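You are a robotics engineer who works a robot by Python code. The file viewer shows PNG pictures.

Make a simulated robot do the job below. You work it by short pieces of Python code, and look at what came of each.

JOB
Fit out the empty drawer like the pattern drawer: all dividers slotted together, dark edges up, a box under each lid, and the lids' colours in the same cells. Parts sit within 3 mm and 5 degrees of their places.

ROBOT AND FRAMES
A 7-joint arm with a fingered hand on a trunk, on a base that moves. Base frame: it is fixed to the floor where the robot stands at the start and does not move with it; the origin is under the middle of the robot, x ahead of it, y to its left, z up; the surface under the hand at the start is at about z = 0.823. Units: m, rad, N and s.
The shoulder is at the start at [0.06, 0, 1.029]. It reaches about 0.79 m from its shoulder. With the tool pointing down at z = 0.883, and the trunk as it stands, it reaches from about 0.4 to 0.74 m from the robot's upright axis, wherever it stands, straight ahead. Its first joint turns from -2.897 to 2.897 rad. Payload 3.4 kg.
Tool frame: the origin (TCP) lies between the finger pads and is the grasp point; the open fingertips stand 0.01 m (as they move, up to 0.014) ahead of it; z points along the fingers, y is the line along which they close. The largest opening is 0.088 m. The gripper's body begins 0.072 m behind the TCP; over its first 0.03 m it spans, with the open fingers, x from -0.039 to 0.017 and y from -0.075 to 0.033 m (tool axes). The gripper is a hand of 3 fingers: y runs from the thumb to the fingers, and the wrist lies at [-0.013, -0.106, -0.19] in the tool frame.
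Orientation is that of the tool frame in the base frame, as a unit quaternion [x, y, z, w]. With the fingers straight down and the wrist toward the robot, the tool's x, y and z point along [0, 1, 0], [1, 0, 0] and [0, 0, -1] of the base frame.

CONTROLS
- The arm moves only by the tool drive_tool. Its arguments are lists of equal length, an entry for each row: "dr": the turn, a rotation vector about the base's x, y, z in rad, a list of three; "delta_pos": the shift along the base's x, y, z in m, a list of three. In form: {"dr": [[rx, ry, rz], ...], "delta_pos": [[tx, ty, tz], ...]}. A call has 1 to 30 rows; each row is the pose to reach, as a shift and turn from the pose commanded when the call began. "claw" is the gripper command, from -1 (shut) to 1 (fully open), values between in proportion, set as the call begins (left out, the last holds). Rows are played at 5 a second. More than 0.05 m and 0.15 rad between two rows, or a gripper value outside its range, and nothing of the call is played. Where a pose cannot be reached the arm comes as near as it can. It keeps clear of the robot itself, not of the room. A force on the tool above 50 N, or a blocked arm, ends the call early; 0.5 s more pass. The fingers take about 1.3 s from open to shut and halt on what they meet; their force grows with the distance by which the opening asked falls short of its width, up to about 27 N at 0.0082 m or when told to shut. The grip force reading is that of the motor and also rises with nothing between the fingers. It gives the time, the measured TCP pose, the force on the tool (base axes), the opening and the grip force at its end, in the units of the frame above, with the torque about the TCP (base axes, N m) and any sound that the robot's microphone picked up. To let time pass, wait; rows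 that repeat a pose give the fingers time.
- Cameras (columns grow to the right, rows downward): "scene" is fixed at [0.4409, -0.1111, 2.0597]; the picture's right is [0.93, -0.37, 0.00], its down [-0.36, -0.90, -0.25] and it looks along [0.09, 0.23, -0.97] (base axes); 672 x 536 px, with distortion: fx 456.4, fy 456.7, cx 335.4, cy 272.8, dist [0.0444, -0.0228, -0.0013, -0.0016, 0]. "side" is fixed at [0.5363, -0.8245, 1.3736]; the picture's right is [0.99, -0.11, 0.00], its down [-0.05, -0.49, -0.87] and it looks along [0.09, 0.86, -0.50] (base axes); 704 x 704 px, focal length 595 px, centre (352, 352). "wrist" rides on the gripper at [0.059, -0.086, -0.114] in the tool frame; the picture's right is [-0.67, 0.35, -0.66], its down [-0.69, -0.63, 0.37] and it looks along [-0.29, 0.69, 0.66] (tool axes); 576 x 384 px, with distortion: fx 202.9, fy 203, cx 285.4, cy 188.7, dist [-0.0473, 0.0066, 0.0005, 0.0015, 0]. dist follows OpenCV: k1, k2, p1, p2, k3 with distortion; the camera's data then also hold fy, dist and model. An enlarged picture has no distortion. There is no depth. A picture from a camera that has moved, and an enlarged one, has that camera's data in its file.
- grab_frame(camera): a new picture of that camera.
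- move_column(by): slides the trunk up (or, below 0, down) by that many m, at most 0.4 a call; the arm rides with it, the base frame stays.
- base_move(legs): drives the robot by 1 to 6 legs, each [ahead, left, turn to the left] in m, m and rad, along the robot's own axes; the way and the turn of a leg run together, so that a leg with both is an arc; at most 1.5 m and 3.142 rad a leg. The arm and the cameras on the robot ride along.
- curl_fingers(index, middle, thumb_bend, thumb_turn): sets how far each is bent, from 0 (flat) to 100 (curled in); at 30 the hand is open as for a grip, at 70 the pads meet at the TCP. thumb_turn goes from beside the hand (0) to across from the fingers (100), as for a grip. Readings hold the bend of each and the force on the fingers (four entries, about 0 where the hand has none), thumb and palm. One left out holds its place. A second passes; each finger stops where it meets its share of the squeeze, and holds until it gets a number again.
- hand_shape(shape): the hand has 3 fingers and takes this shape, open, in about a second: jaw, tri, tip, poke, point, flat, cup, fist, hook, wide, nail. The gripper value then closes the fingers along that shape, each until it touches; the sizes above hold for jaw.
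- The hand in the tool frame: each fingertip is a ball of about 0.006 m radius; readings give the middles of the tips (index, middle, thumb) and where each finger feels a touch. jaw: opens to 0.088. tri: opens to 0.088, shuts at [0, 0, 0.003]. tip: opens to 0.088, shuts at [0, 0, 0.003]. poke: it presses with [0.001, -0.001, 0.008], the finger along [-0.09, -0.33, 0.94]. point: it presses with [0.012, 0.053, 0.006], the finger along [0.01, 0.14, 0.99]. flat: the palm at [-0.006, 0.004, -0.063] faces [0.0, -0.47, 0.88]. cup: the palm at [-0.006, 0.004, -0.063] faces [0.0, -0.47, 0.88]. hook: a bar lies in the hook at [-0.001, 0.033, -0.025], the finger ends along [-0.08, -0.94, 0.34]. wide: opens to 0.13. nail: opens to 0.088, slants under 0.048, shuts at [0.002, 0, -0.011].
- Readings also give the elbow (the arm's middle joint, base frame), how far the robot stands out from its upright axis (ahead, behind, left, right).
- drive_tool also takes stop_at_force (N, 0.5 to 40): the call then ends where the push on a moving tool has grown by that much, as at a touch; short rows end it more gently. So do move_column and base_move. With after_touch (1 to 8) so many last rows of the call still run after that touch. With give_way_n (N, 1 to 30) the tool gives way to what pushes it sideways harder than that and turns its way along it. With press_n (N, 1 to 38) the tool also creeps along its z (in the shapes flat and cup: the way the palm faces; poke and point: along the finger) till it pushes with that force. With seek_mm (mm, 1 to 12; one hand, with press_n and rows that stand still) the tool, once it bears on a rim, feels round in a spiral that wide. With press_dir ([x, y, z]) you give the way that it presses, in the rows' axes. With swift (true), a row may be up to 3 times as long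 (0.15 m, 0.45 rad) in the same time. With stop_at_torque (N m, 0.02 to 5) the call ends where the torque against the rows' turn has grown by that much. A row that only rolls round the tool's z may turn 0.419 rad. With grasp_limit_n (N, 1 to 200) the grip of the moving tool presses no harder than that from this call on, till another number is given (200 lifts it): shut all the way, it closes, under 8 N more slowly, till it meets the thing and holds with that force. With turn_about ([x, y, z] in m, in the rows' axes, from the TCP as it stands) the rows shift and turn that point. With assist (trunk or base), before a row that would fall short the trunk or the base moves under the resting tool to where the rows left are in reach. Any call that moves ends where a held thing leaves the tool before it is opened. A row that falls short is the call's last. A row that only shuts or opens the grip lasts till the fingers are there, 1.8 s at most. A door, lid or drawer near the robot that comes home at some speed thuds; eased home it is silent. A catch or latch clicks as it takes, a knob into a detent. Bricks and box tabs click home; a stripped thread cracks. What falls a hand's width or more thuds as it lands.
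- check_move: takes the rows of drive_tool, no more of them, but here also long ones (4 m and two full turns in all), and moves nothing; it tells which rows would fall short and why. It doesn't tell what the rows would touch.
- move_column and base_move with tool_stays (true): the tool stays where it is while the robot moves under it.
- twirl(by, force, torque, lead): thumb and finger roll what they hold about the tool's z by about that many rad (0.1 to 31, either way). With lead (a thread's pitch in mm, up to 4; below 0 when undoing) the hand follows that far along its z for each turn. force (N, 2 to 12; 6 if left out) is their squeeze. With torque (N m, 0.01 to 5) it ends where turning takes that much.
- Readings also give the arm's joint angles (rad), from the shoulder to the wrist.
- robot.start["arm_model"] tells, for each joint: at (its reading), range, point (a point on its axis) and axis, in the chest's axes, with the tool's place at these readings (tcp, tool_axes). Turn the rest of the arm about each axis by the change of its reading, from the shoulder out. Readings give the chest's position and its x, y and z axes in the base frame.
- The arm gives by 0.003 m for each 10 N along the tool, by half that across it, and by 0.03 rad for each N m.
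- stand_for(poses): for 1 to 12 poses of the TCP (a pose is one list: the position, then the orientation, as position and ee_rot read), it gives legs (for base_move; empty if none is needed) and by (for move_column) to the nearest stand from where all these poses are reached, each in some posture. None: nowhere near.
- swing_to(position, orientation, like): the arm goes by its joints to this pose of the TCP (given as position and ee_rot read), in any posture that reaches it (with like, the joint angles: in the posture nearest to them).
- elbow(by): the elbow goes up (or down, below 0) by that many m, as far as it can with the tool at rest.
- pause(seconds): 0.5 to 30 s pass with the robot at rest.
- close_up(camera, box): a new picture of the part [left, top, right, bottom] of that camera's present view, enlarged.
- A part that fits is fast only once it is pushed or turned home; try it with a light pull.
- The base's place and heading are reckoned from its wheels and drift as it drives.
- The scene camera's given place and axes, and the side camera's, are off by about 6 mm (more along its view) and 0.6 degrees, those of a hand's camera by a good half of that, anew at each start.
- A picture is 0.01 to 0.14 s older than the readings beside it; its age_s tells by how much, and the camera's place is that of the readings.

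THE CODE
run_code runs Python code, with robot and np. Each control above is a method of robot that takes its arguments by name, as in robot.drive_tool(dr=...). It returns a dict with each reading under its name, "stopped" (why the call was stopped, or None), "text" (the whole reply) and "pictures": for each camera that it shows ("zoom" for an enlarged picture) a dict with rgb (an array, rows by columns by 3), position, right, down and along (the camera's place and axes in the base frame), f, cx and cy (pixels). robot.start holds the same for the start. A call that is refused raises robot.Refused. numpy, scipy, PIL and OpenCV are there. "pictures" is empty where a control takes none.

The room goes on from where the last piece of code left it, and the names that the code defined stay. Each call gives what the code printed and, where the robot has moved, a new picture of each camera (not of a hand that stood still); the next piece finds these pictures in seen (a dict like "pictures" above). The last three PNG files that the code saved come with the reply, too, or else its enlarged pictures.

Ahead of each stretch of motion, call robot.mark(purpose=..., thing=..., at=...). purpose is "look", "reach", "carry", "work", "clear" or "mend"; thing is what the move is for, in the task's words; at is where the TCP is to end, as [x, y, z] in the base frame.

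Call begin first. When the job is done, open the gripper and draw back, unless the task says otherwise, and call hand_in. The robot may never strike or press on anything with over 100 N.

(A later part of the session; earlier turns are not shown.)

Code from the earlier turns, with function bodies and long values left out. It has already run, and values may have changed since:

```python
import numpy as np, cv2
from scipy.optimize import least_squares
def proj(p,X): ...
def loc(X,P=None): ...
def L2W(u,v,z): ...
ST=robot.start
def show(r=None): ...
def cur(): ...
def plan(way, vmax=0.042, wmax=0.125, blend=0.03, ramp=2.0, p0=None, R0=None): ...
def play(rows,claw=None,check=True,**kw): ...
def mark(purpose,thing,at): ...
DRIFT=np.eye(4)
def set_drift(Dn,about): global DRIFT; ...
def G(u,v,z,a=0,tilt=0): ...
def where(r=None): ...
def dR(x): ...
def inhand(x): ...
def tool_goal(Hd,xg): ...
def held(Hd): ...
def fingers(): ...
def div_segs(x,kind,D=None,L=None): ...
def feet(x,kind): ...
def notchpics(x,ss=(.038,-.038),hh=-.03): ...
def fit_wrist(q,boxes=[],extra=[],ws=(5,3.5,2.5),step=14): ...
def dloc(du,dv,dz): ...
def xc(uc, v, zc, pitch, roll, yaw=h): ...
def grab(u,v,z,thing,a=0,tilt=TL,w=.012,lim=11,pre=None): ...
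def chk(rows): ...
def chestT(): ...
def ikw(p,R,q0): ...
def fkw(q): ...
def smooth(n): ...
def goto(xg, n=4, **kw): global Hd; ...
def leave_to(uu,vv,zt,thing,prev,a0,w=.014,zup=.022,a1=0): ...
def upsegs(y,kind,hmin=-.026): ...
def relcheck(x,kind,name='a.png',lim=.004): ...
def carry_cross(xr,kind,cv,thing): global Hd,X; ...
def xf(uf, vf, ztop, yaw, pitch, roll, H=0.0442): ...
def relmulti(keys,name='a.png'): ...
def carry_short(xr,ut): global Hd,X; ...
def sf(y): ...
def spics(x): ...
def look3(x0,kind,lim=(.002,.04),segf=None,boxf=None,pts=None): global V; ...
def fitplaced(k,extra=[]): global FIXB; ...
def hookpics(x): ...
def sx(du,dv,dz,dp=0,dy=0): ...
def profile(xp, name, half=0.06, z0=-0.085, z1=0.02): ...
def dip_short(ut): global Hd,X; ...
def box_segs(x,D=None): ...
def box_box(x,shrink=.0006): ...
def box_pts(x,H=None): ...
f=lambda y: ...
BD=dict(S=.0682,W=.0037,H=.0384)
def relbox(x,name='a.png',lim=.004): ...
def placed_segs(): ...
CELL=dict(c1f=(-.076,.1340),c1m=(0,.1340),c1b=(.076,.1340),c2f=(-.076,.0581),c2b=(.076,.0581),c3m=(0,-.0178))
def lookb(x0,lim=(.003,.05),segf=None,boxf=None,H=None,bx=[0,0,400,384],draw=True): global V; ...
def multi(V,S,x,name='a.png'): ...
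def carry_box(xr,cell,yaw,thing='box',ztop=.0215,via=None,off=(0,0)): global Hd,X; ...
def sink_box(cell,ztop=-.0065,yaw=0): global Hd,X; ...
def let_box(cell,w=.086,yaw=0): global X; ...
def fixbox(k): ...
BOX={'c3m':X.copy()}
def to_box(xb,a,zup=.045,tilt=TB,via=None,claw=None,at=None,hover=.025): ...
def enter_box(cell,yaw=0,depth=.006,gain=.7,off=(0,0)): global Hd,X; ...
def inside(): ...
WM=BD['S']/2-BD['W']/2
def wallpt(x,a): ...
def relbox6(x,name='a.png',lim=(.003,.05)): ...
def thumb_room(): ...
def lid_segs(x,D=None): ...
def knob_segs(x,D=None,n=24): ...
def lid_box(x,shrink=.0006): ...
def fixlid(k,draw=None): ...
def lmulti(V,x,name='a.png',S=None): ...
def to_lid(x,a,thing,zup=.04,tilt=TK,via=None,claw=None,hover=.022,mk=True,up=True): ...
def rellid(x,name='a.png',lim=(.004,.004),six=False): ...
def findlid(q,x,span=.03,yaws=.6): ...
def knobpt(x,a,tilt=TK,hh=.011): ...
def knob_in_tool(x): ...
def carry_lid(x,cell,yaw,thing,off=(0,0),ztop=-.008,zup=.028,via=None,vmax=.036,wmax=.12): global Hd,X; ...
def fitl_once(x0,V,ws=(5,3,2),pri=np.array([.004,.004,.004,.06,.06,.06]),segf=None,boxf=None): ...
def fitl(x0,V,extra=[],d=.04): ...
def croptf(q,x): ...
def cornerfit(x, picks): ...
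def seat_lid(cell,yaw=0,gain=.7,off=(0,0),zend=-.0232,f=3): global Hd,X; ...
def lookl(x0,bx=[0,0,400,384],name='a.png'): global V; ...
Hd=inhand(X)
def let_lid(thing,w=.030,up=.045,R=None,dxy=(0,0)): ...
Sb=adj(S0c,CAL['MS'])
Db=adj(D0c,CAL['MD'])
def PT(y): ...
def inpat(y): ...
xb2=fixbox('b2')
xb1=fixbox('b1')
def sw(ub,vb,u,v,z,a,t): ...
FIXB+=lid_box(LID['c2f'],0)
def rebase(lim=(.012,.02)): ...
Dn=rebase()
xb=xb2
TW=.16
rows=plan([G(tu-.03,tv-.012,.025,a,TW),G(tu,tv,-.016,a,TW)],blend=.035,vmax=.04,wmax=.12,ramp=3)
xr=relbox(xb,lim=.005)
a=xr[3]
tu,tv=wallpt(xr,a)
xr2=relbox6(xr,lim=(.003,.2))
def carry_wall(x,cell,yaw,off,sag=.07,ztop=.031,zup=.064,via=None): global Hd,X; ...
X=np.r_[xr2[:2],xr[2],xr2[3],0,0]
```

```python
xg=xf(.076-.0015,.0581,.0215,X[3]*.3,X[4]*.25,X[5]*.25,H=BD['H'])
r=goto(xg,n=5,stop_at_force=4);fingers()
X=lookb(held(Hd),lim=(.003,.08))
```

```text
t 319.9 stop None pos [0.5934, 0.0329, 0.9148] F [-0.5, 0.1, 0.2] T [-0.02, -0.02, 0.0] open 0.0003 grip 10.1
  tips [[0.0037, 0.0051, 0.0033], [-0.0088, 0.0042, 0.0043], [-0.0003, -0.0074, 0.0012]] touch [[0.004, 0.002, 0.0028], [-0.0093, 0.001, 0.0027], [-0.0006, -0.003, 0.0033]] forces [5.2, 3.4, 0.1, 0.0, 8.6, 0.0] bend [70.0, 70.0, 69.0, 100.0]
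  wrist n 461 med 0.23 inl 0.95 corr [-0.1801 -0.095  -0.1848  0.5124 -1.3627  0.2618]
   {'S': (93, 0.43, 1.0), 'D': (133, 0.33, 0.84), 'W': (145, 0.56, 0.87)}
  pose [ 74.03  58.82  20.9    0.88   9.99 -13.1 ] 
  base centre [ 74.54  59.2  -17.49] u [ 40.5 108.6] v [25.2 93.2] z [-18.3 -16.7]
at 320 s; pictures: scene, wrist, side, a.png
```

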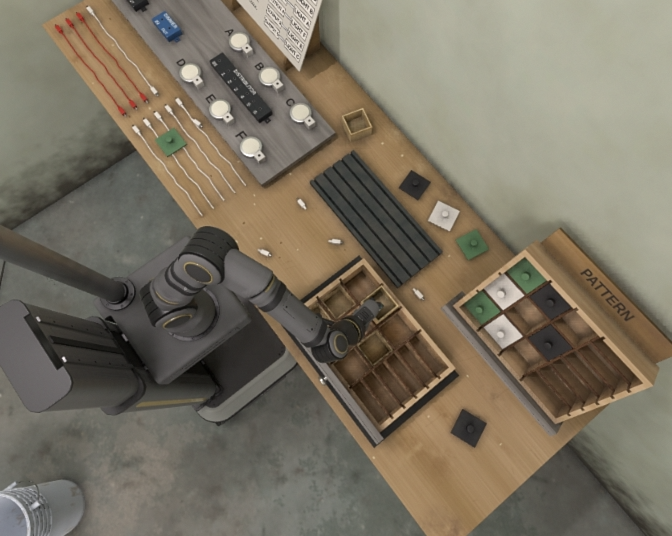

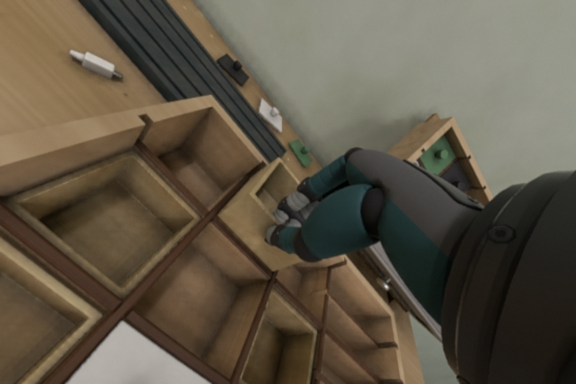

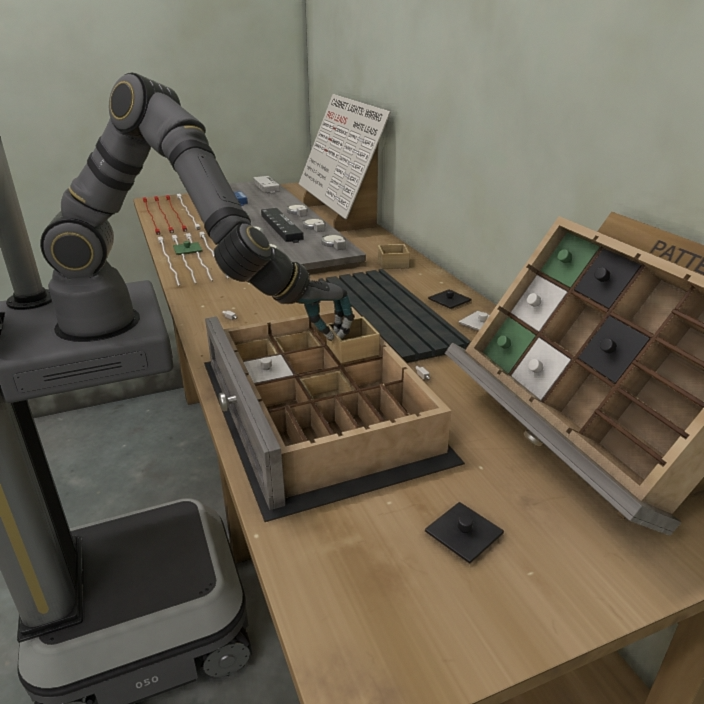

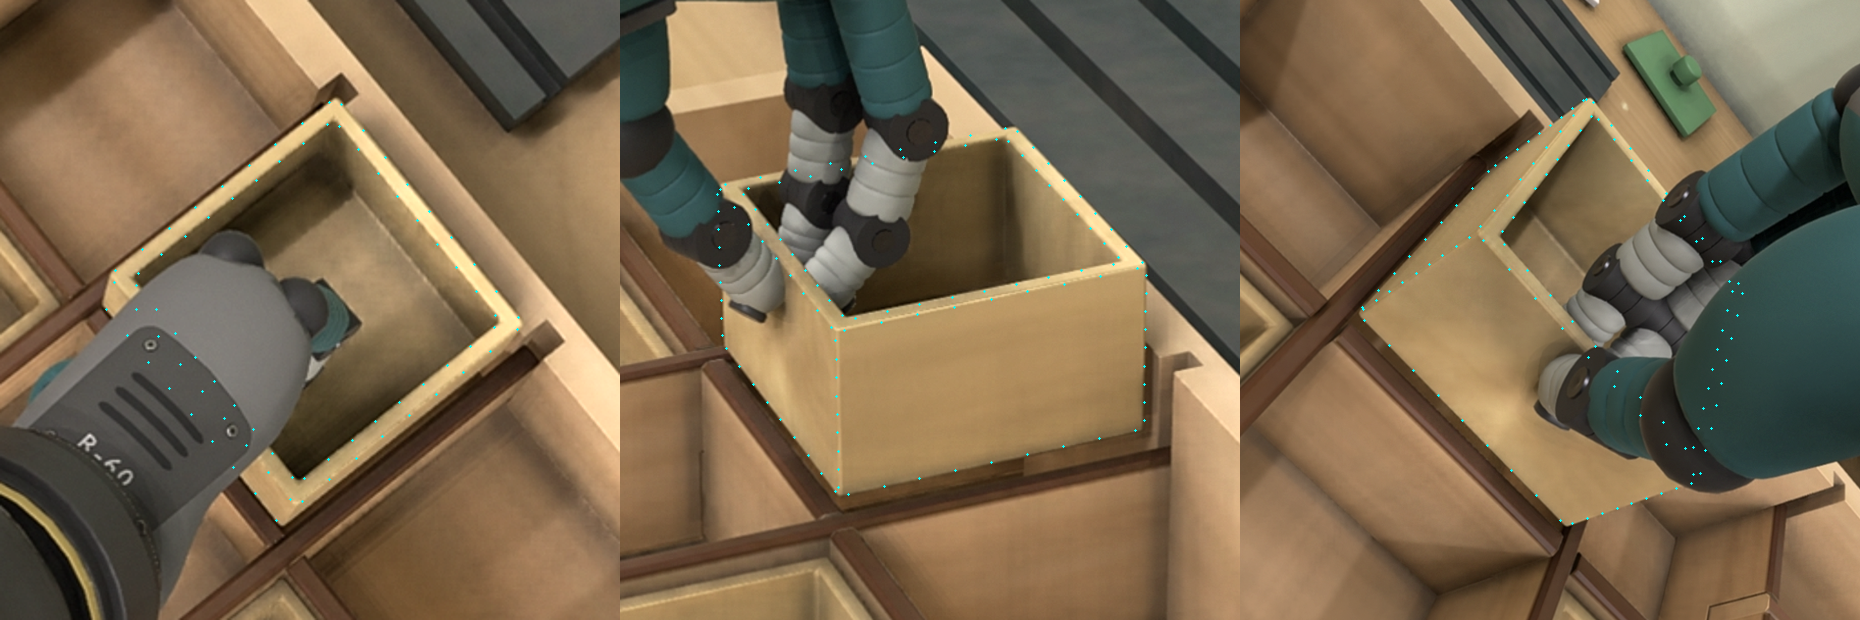

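```python
enter_box('c2b',off=(.0002,0));print(inside())
if inside() and ST['stopped'] is None:
    zt=X[2]-(thumb_room()-.0018);print(zt)
    sink_box('c2b',ztop=zt);thumb_room()
    if ST['stopped'] is None: let_box('c2b',w=.028)
```

```text
t 321.4 stop None pos [0.5953, 0.0308, 0.9067] F [-1.0, 0.1, 0.5] T [0.0, 0.01, -0.01] open 0.0003 grip 9.7
  tips [[0.0037, 0.0051, 0.0033], [-0.0093, 0.0035, 0.0028], [-0.0003, -0.0074, 0.0012]] touch [[0.004, 0.0024, 0.0026], [-0.0087, 0.0003, 0.0024], [-0.0006, -0.0026, 0.0031]] forces [5.1, 3.1, 0.1, 0.0, 9.3, 0.0] bend [70.0, 70.0, 69.0, 100.0]
  wrist n 590 med 0.24 inl 0.91 corr [-0.1131 -0.1962 -0.1963  1.7893 -1.1224 -0.458 ]
   {'S': (91, 0.33, 0.98), 'D': (86, 0.26, 0.86), 'W': (100, 0.71, 0.78)}
  pose [76.26 58.08 11.93  3.    4.17 -6.9 ] 
  base centre [ 76.52  58.24 -26.47] u [ 42.4 110.6] v [24.1 92.3] z [-26.8 -26.1]
True
  tips local [[50.1, 61.4, 8.2], [49.5, 48.4, 8.8], [37.8, 56.4, 8.0]]
-0.009301708309941108
t 323.0 stop None pos [0.5943, 0.0316, 0.8868] F [-0.5, -0.6, 3.0] T [0.02, 0.02, -0.02] open 0.0003 grip 9.8
  tips [[0.0037, 0.0051, 0.0033], [-0.0089, 0.004, 0.004], [-0.0003, -0.0074, 0.0012]] touch [[0.0044, 0.0012, 0.0031], [-0.0094, 0.0009, 0.0029], [-0.0008, -0.0042, 0.0042]] forces [5.6, 3.4, 0.0, 0.0, 11.2, 0.0] bend [70.0, 70.0, 69.0, 100.0]
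  tips local [[49.3, 62.5, -11.8], [49.4, 49.8, -12.1], [37.0, 57.4, -11.8]]
t 324.4 stop None pos [0.5961, 0.0325, 0.886] F [-0.6, 0.6, 0.3] T [0.04, 0.04, 0.01] open 0.0286 grip 0.0
[]
  wrist n 345 med 0.31 inl 0.9 corr [-0.1286  0.3109 -0.269  -0.6051 -1.0919 -0.8219]
   {'S': (75, 0.36, 0.83), 'D': (50, 0.19, 0.92), 'W': (34, 0.14, 0.79)}
  pose [ 75.2   57.58 -25.8   -1.53  -9.33   2.6 ] 
  base centre [ 75.1   57.22 -64.2 ] u [ 41.  109.2] v [23.2 91.3] z [-64.6 -63.8]
at 324 s; pictures: scene, wrist, side, a.png
```

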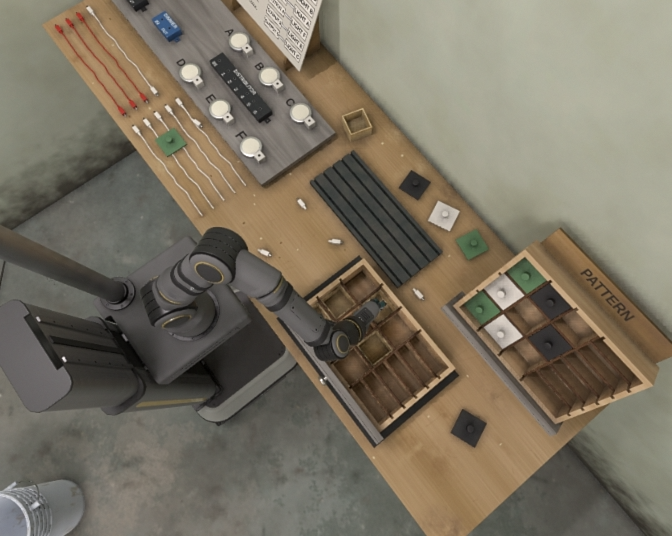

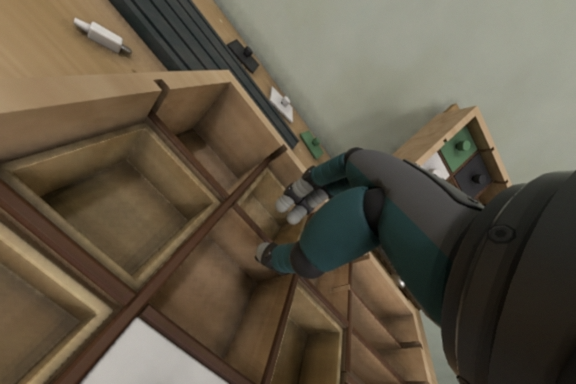

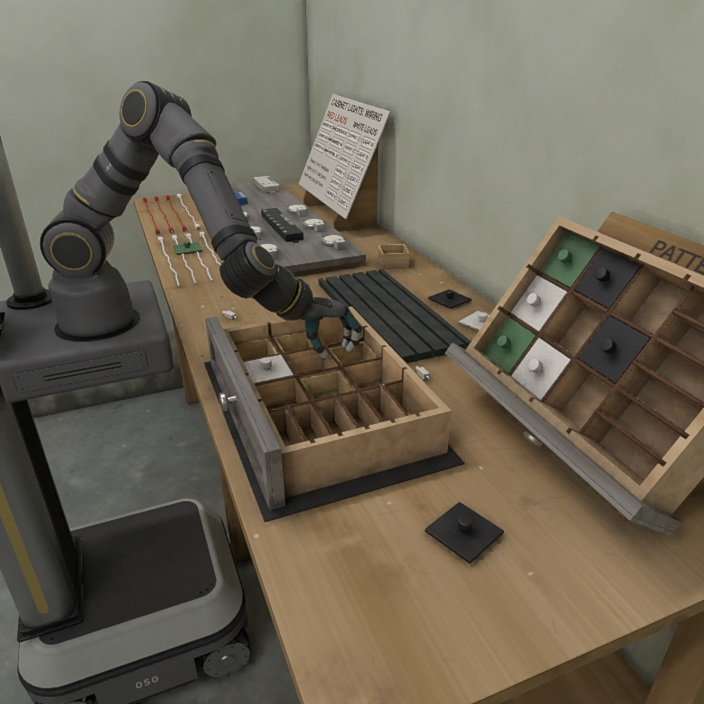

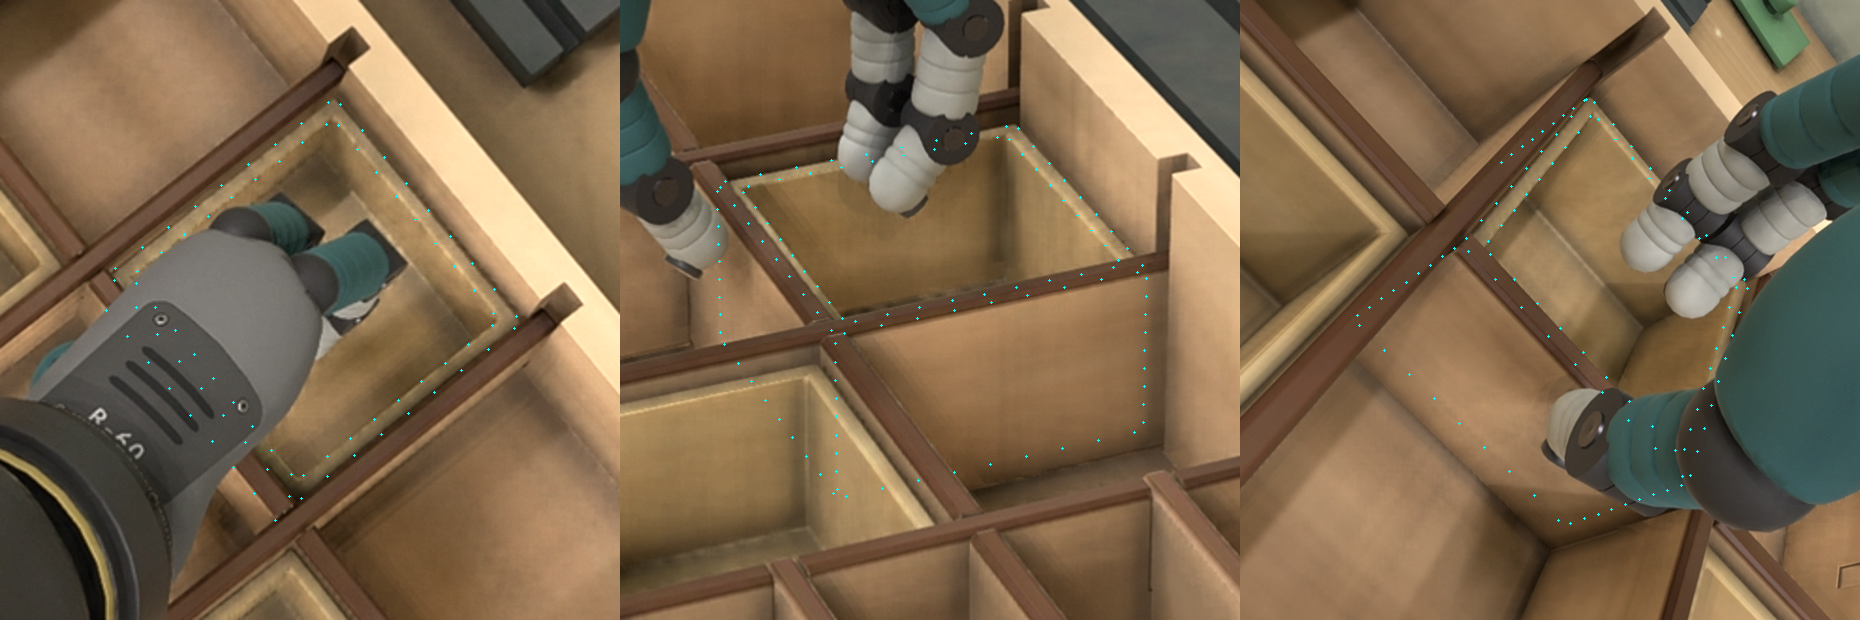

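```python
BOX['c2b']=X; FIXB+=box_box(X,0)
xb=xb1;a=xb[3];TW=.2;tu,tv=wallpt(xb,a)
p0,R0=cur();mark('reach','box',G(tu,tv,-.042)[0])
rows=plan([(p0+[0,0,.05],R0),G(tu-.025,tv-.03,.028,a,TW),G(tu+.002,tv,-.013,a,TW)],blend=[.025,.035],vmax=.04,wmax=.12,ramp=2.5);print(len(rows))
print([tuple(np.round(loc((DRIFT@np.r_[p0+r_[:3],1])[:3]),3)) for r_ in rows][:8])
r=play(rows);show();print(where(),ST['joint angles'])
xr=relbox(xb+[.003,.001,.002,0,0,0],lim=.005)
```

```text
18
[(np.float64(0.046), np.float64(0.059), np.float64(-0.002)), (np.float64(0.046), np.float64(0.059), np.float64(0.021)), (np.float64(0.062), np.float64(0.085), np.float64(0.039)), (np.float64(0.083), np.float64(0.119), np.float64(0.038)), (np.float64(0.104), np.float64(0.152), np.float64(0.037)), (np.float64(0.125), np.float64(0.186), np.float64(0.036)), (np.float64(0.146), np.float64(0.219), np.float64(0.036)), (np.float64(0.166), np.float64(0.253), np.float64(0.035))]
t 329.3 stop None pos [0.7513, 0.5727, 0.884] F [0.3, -0.1, 0.0] T [0.0, 0.01, 0.02] open 0.0293 grip 0.1
(array([ 0.347 ,  0.5334, -0.0121]), array([-0.0259, -0.2001, -0.2717])) [-0.691, 1.454, -1.335, 0.602, 0.899, 0.77, 0.565]
   {'W': (141, 0.34, 0.87)}
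  seen - known mm [-2.33  0.8   0.15 -1.63  0.    0.  ]
at 329 s; pictures: scene, wrist, side, a.png
```

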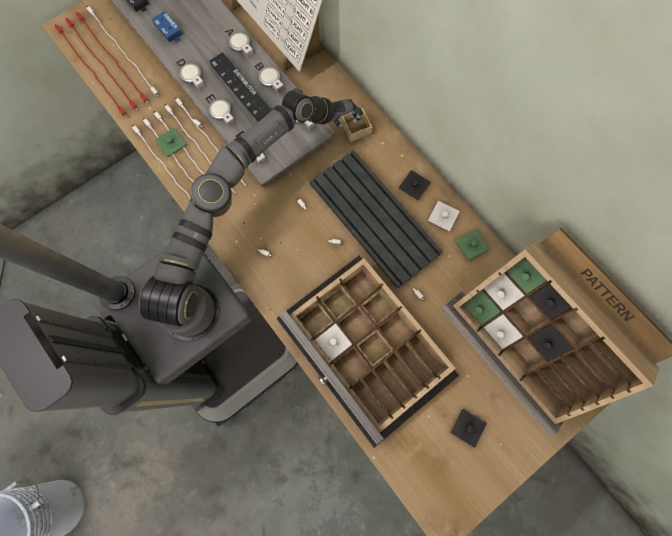

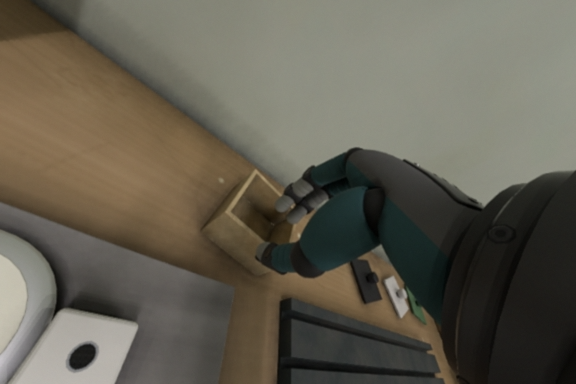

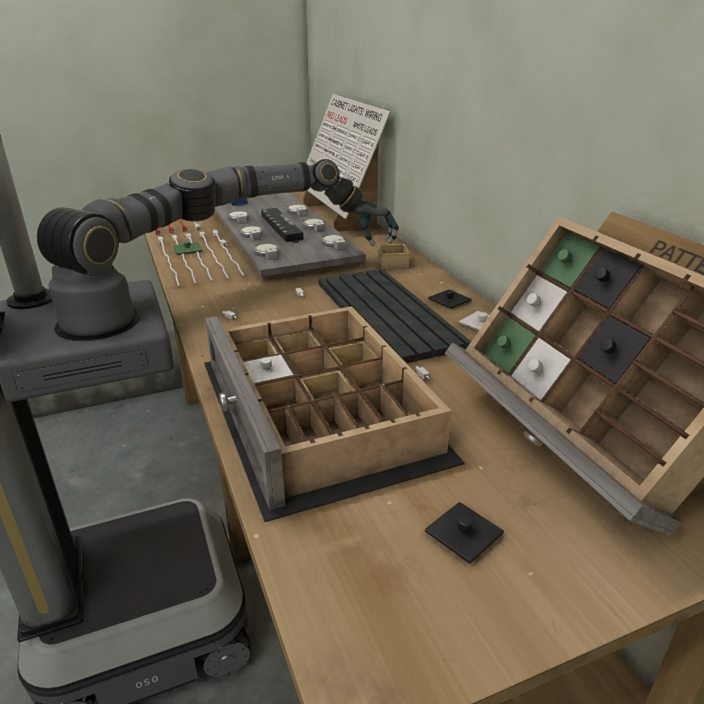

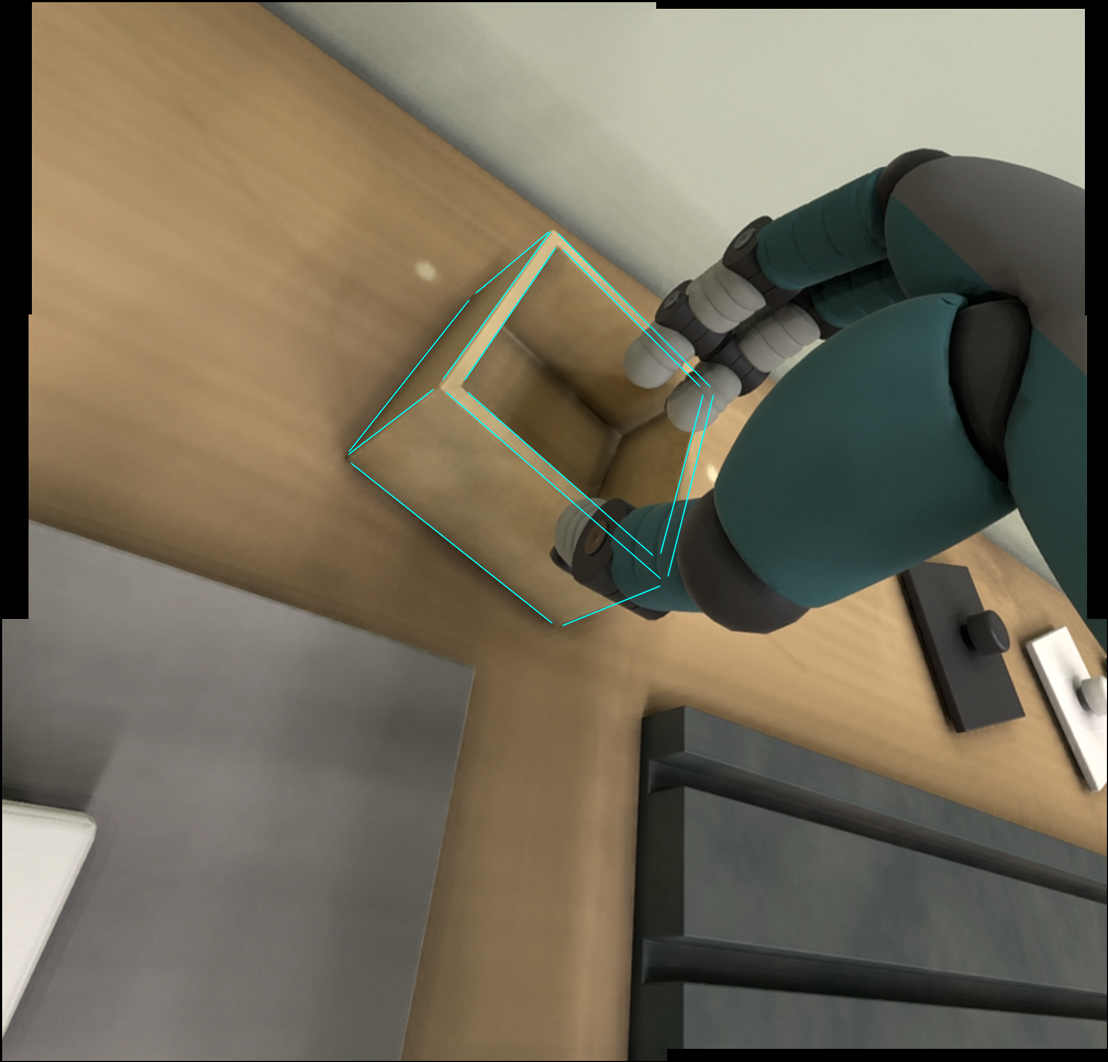

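```python
def tri(obs,x0):
    s=least_squares(lambda p:np.concatenate([proj(c,L2W(*p))[0]-uv for c,uv in obs]),x0,x_scale=1e-3);return np.round(s.x,4),np.round(s.fun,1)
print(tri([(Sb,(334.5,131.5)),(Db,(366,254))],[.3,.55,-.05]))
print('chest front right top',tri([(Sb,(250,325)),(Db,(170,338))],[-.2,.2,-.03]))
print(xr,wallpt(xr,xr[3]))
```

```text
(array([ 0.3009,  0.5332, -0.0415]), array([ 0.4, -0.1, -0.3,  0.1]))
chest front right top (array([-0.2127,  0.2189, -0.0157]), array([ 2.6, -1.5, -2. ,  0.2]))
[ 0.3779  0.5257 -0.0353 -0.2751  0.      0.    ] [0.3468 0.5344]
at 329 s; pictures: none, as the robot has not moved
```

```python
a=xr[3];tu,tv=wallpt(xr,a)
grab(tu-.001,tv,xr[2]-.0045,'box',a=a,tilt=TW,w=.014,lim=10)
xr2=relbox6(xr,lim=(.003,.2))
```

```text
t 330.8 stop None pos [0.751, 0.5716, 0.8563] F [0.0, 0.5, -0.3] T [0.01, -0.04, -0.01] open 0.0125 grip 0.0
(array([ 0.3464,  0.5324, -0.0398]), array([-0.0259, -0.2002, -0.2746]))
t 332.2 stop None pos [0.7511, 0.5715, 0.8562] F [-0.4, -0.4, 0.1] T [0.0, 0.04, -0.02] open 0.0006 grip 10.5
  tips [[0.0058, 0.0058, 0.0031], [-0.0096, 0.0075, 0.0033], [0.0, -0.0049, 0.0014]] touch [[0.0066, 0.0023, 0.0032], [-0.0107, 0.0035, 0.0026], [-0.0003, -0.001, 0.0027]] forces [6.5, 3.6, 0.1, 0.1, 10.0, 0.0] bend [70.0, 69.0, 71.0, 100.0]
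   {'W': (138, 0.37, 0.88)}
  pose [ 377.6   526.57  -34.41 -224.98   44.81  -25.01]  seen - known mm [ -0.26   0.91   0.94  50.15  44.81 -25.01]
at 332 s; pictures: scene, wrist, side, a.png
```

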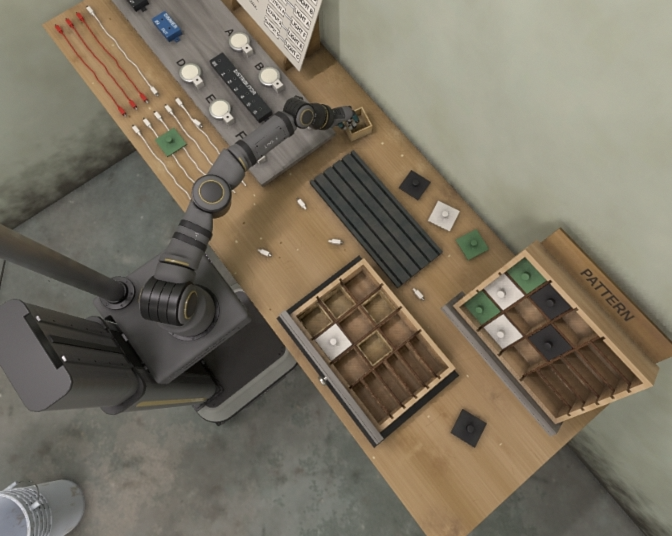

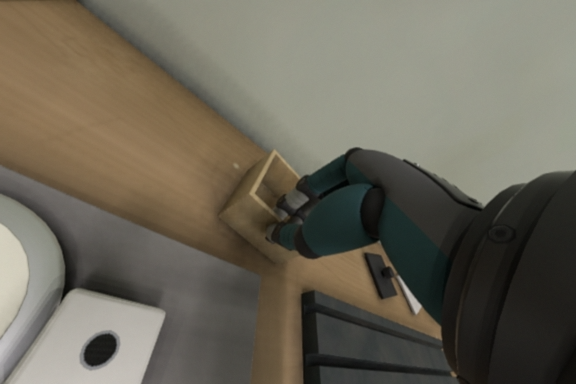

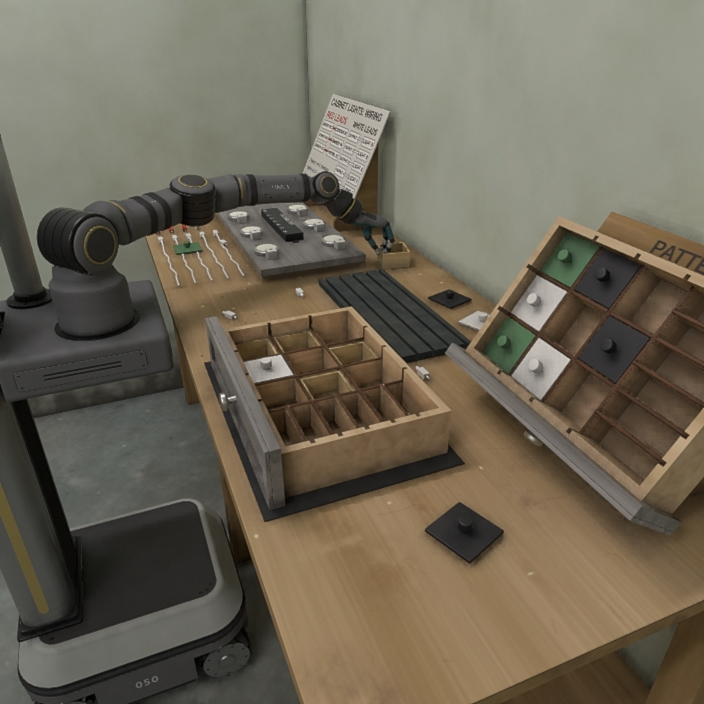

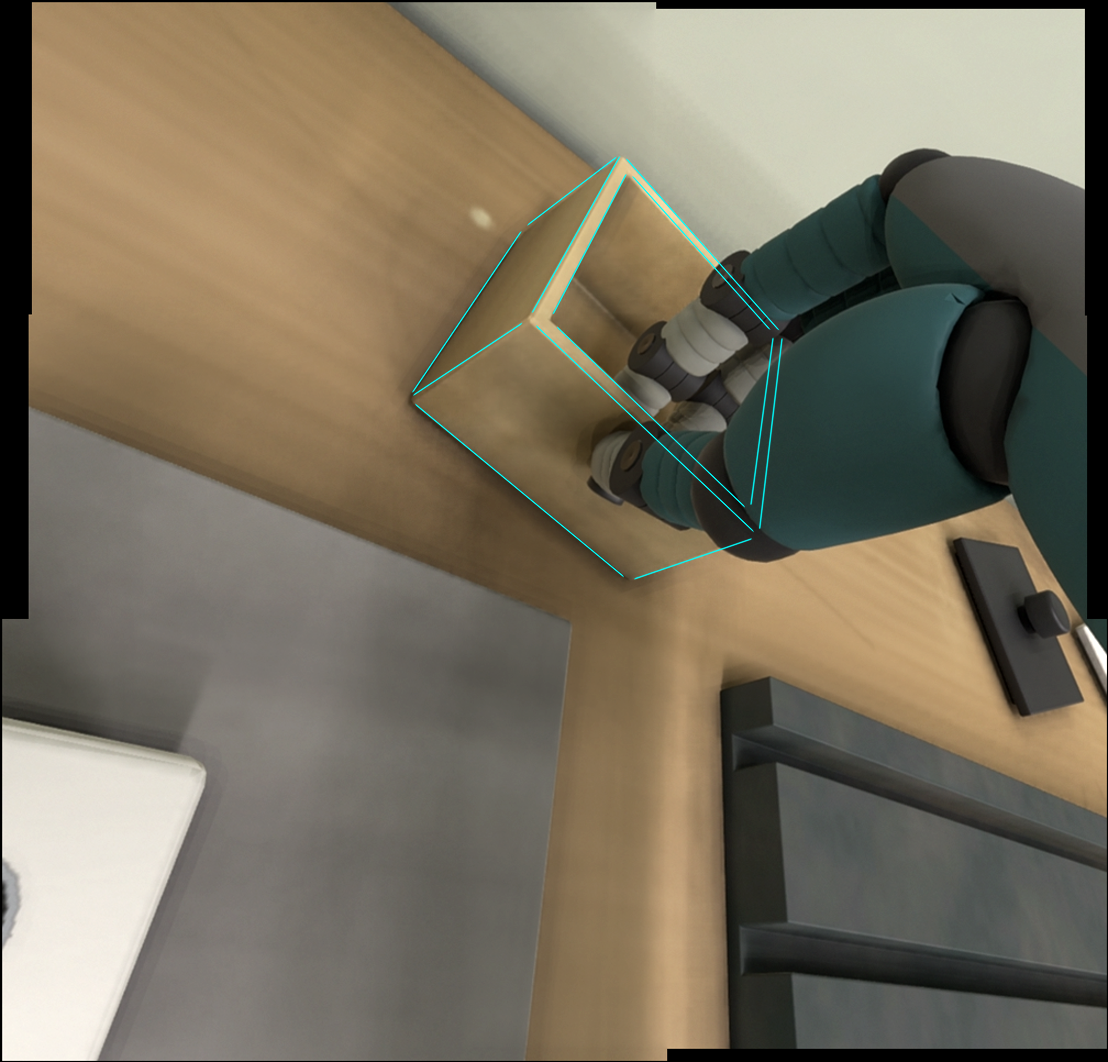

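```python
X=xr2.copy();X[4]*=.8
carry_wall(X,'c1b',0,(-.010,-.010),sag=.035,zup=.066)
```

```text
21
  lowest base on the way [(np.float64(0.346), np.float64(-0.07)), (np.float64(0.343), np.float64(-0.054)), (np.float64(0.338), np.float64(-0.027)), (np.float64(0.323), np.float64(-0.003)), (np.float64(0.303), np.float64(0.002)), (np.float64(0.284), np.float64(0.004)), (np.float64(0.264), np.float64(0.005)), (np.float64(0.244), np.float64(0.007)), (np.float64(0.225), np.float64(0.009)), (np.float64(0.205), np.float64(0.01)), (np.float64(0.185), np.float64(0.012)), (np.float64(0.166), np.float64(0.014)), (np.float64(0.146), np.float64(0.016)), (np.float64(0.126), np.float64(0.017)), (np.float64(0.106), np.float64(0.019)), (np.float64(0.087), np.float64(0.021)), (np.float64(0.067), np.float64(0.022)), (np.float64(0.047), np.float64(0.024)), (np.float64(0.034), np.float64(0.013)), (np.float64(0.034), np.float64(-0.004)), (np.float64(0.034), np.float64(-0.01))]
t 337.6 stop None pos [0.5658, 0.0917, 0.9222] F [-0.2, -0.5, 0.0] T [-0.01, 0.03, -0.01] open 0.001 grip 10.0
(array([0.0336, 0.1241, 0.0261]), array([-0.0387, -0.2092, -0.0485])) [-0.14, 0.223, -1.016, 2.236, 1.562, 0.7, -2.023]
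  tips [[0.0058, 0.0058, 0.0031], [-0.0095, 0.0056, 0.0028], [0.0011, -0.0058, 0.002]] touch [[0.0062, 0.0024, 0.0034], [-0.0089, 0.002, 0.0016], [0.0012, -0.0026, 0.0034]] forces [5.9, 3.1, 0.0, 0.0, 8.9, 0.0] bend [70.0, 70.0, 71.0, 100.0]
[ 65.4 125.6  30.6  -1.6   0.3   2.8]
  wrist n 507 med 0.14 inl 0.93 corr [ 0.3529  0.0074  0.5332  0.9542  2.9997 -0.9836]
   {'S': (81, 0.11, 0.94), 'D': (126, 0.64, 0.78), 'W': (120, 0.24, 0.84)}
  pose [ 65.35 122.48  30.71 -61.34  21.95 -48.2 ] 
  base centre [ 67.25 123.21  -7.64] u [ 31.3 103.2] v [ 87.2 159.3] z [-10.   -5.3]
at 338 s; pictures: scene, wrist, side, a.png
```

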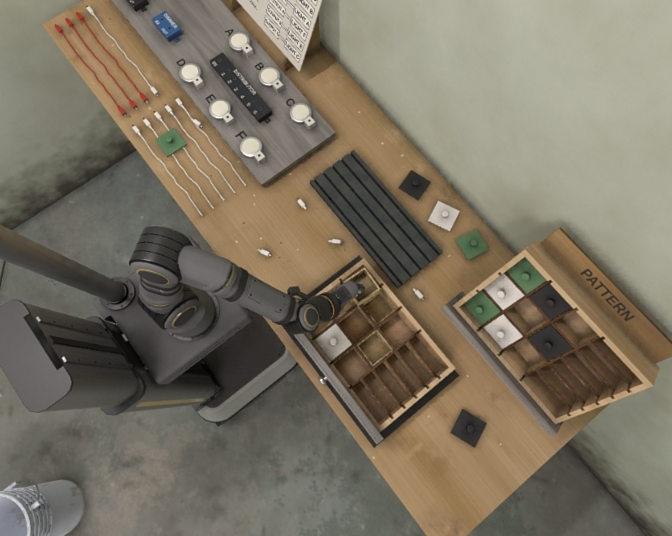

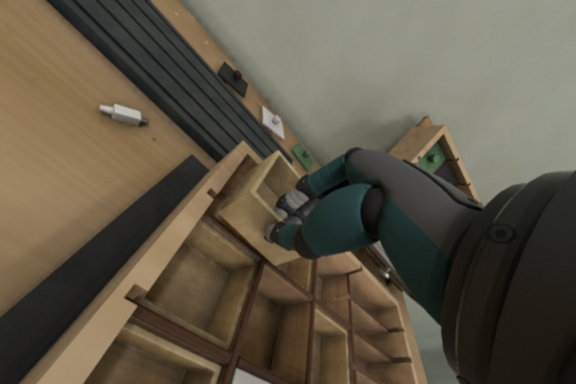

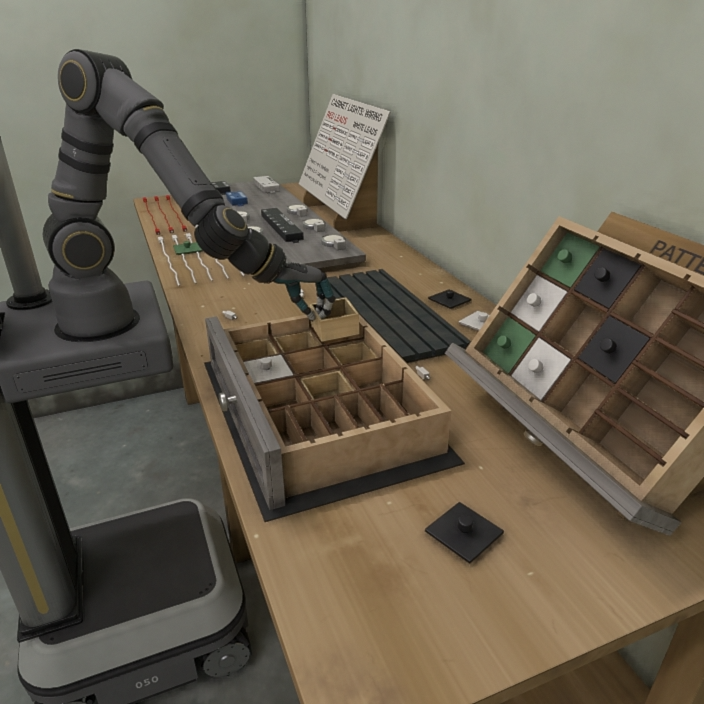

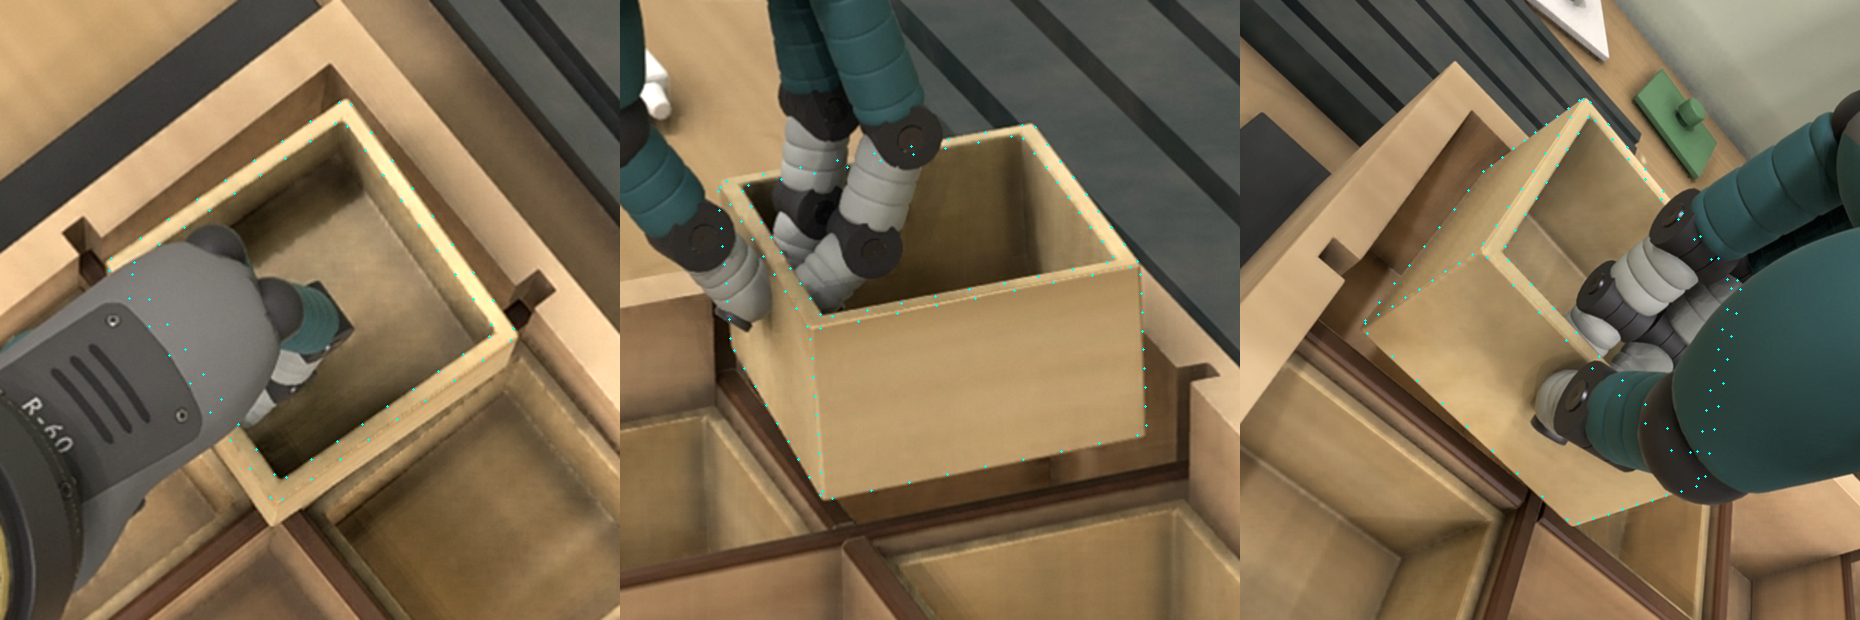

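```python
xg=xf(.076-.0025,.134-.003,.0215,X[3]*.15,X[4]*.2,X[5]*.2,H=BD['H'])
r=goto(xg,n=5,stop_at_force=4);fingers()
X=lookb(held(Hd),lim=(.003,.08))
```

```text
t 339.0 stop None pos [0.5708, 0.0997, 0.9148] F [0.2, -0.5, -0.1] T [-0.03, 0.01, -0.03] open 0.0007 grip 10.3
  tips [[0.0058, 0.0058, 0.0031], [-0.0095, 0.0056, 0.0028], [0.0011, -0.0058, 0.002]] touch [[0.0059, 0.0028, 0.0028], [-0.0089, 0.0014, 0.0012], [0.001, -0.0027, 0.0033]] forces [6.0, 3.3, 0.1, 0.1, 9.1, 0.0] bend [70.0, 70.0, 70.0, 100.0]
  wrist n 558 med 0.13 inl 0.94 corr [ 0.0558 -0.031   0.1962  0.3937  0.8956  0.1473]
   {'S': (98, 0.18, 0.82), 'D': (138, 0.7, 0.63), 'W': (140, 0.33, 0.89)}
  pose [ 73.02 131.02  21.75  -1.71   4.04 -15.08] 
  base centre [ 73.6  131.17 -16.64] u [ 39.5 107.7] v [ 97.1 165.2] z [-17.3 -16. ]
at 339 s; pictures: scene, wrist, side, a.png
```

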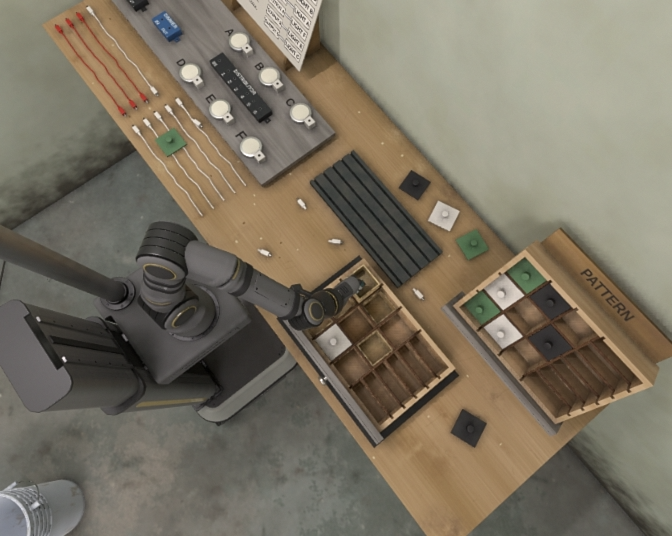

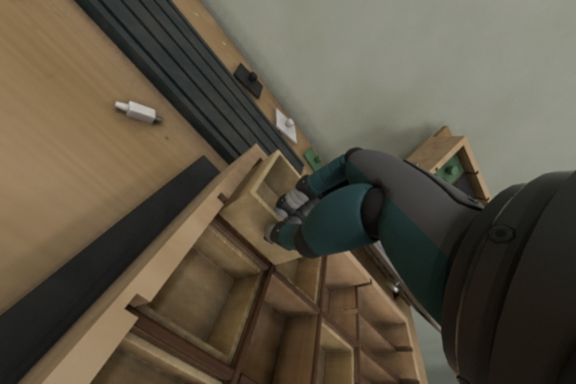

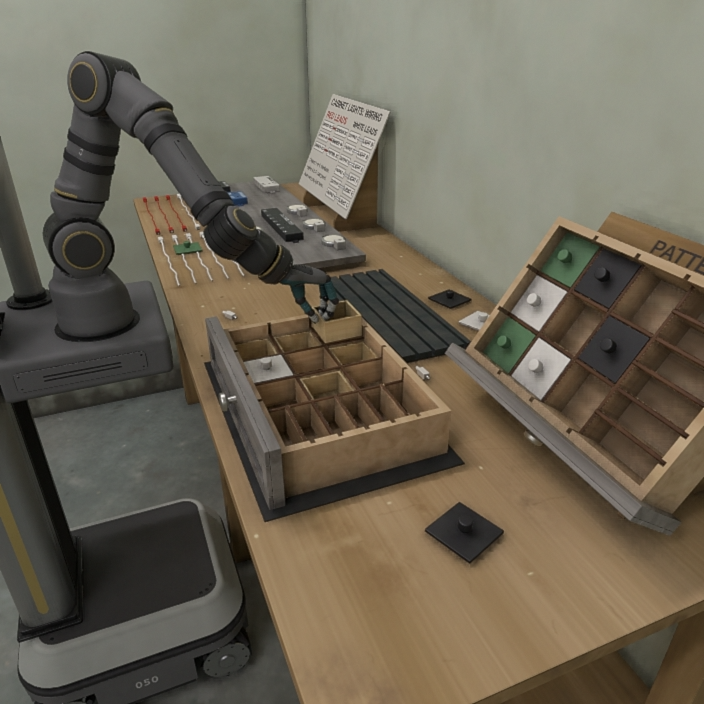

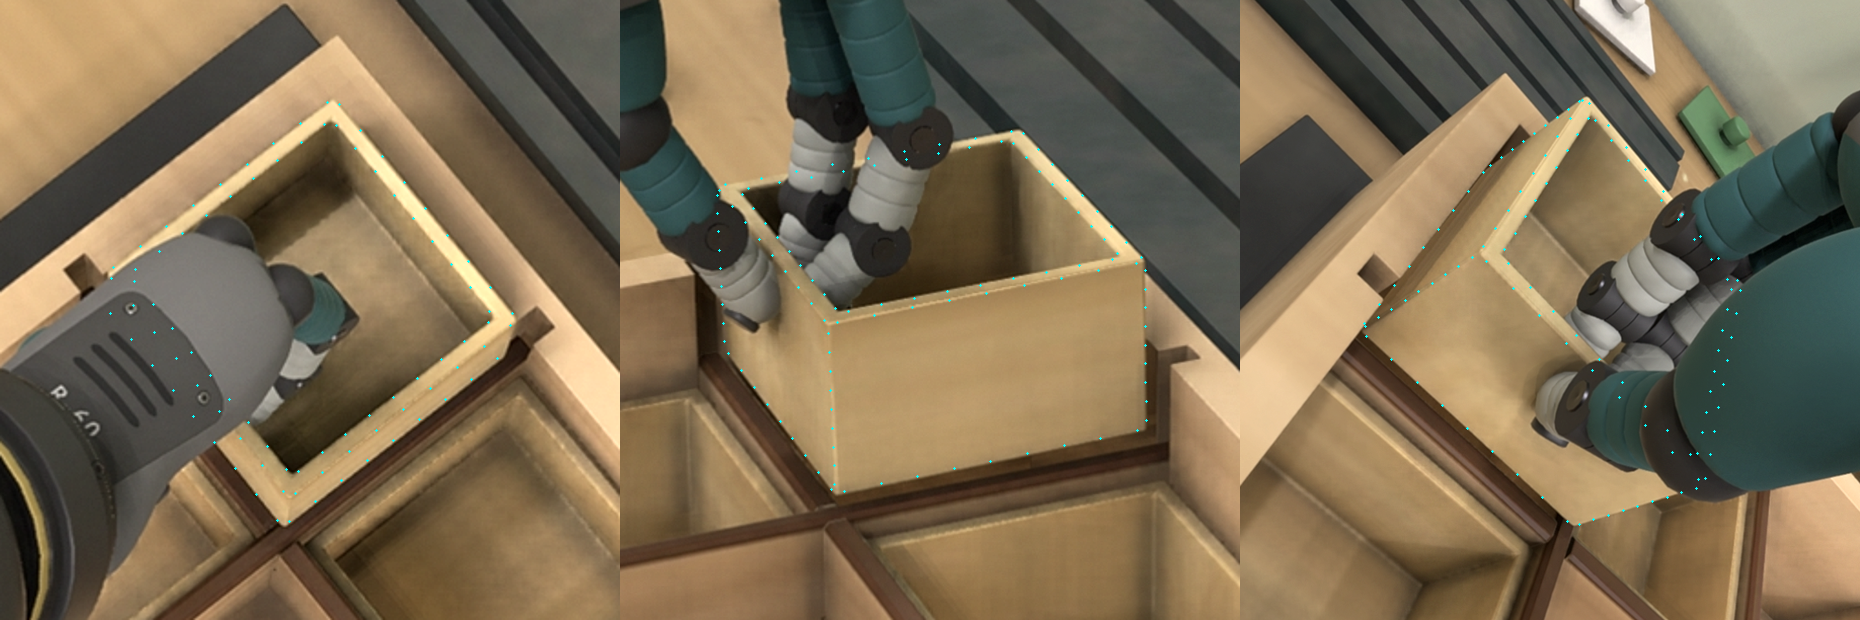

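```python
enter_box('c1b',off=(.0002,.0003));print(inside())
if inside() and ST['stopped'] is None:
    zt=X[2]-(thumb_room()-.0042);print(zt)
    sink_box('c1b',ztop=zt);thumb_room()
    if ST['stopped'] is None: let_box('c1b',w=.024)
```

```text
t 340.5 stop None pos [0.5734, 0.1034, 0.9049] F [1.0, 0.6, -1.2] T [0.04, 0.02, 0.0] open 0.0007 grip 9.7
  tips [[0.0058, 0.0058, 0.0031], [-0.0095, 0.0056, 0.0028], [0.0011, -0.0058, 0.002]] touch [[0.0061, 0.0012, 0.0028], [-0.0089, 0.002, 0.002], [0.001, -0.0021, 0.0029]] forces [5.8, 3.1, 0.0, 0.0, 9.1, 0.0] bend [70.0, 70.0, 70.0, 100.0]
  wrist n 208 med 0.21 inl 0.96 corr [-0.0797 -0.1187 -0.0267  0.1705 -0.2311  1.4017]
   {'S': (100, 0.15, 0.98), 'D': (90, 0.71, 0.69), 'W': (85, 0.24, 0.85)}
  pose [ 76.11 134.1   12.16  -0.51  -9.29 -11.84] 
  base centre [ 76.56 133.75 -26.24] u [ 42.5 110.6] v [ 99.7 167.8] z [-27.  -25.5]
True
  tips local [[50.4, 138.9, 6.3], [50.2, 123.6, 7.5], [38.8, 134.1, 5.8]]
-0.004459329829475212
t 342.2 stop None pos [0.5737, 0.1032, 0.8877] F [0.7, 0.3, -0.1] T [-0.01, -0.01, 0.0] open 0.0007 grip 9.3
  tips [[0.0058, 0.0058, 0.0031], [-0.0095, 0.0056, 0.0028], [0.0011, -0.0058, 0.002]] touch [[0.0058, 0.0023, 0.0027], [-0.0093, 0.0028, 0.0025], [0.0012, -0.001, 0.0036]] forces [6.2, 3.3, 0.0, 0.0, 9.4, 0.1] bend [70.0, 70.0, 70.0, 100.0]
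  tips local [[50.6, 138.6, -10.9], [50.4, 123.4, -9.8], [39.0, 133.9, -11.3]]
t 343.8 stop None pos [0.5736, 0.1033, 0.8876] F [-0.1, -0.2, -0.1] T [-0.01, -0.03, 0.03] open 0.0208 grip 0.1
[]
  wrist n 182 med 0.21 inl 0.95 corr [ 0.0474 -0.0485  0.0713  0.4534  0.2956  0.1008]
   {'S': (73, 0.31, 0.96), 'D': (42, 0.25, 0.9), 'W': (19, 0.58, 0.53)}
  pose [ 74.97 134.62 -25.88   1.06  -5.46   6.12] 
  base centre [ 74.74 134.41 -64.28] u [ 40.7 108.8] v [100.4 168.4] z [-64.7 -63.9]
at 344 s; pictures: scene, wrist, side, a.png
```

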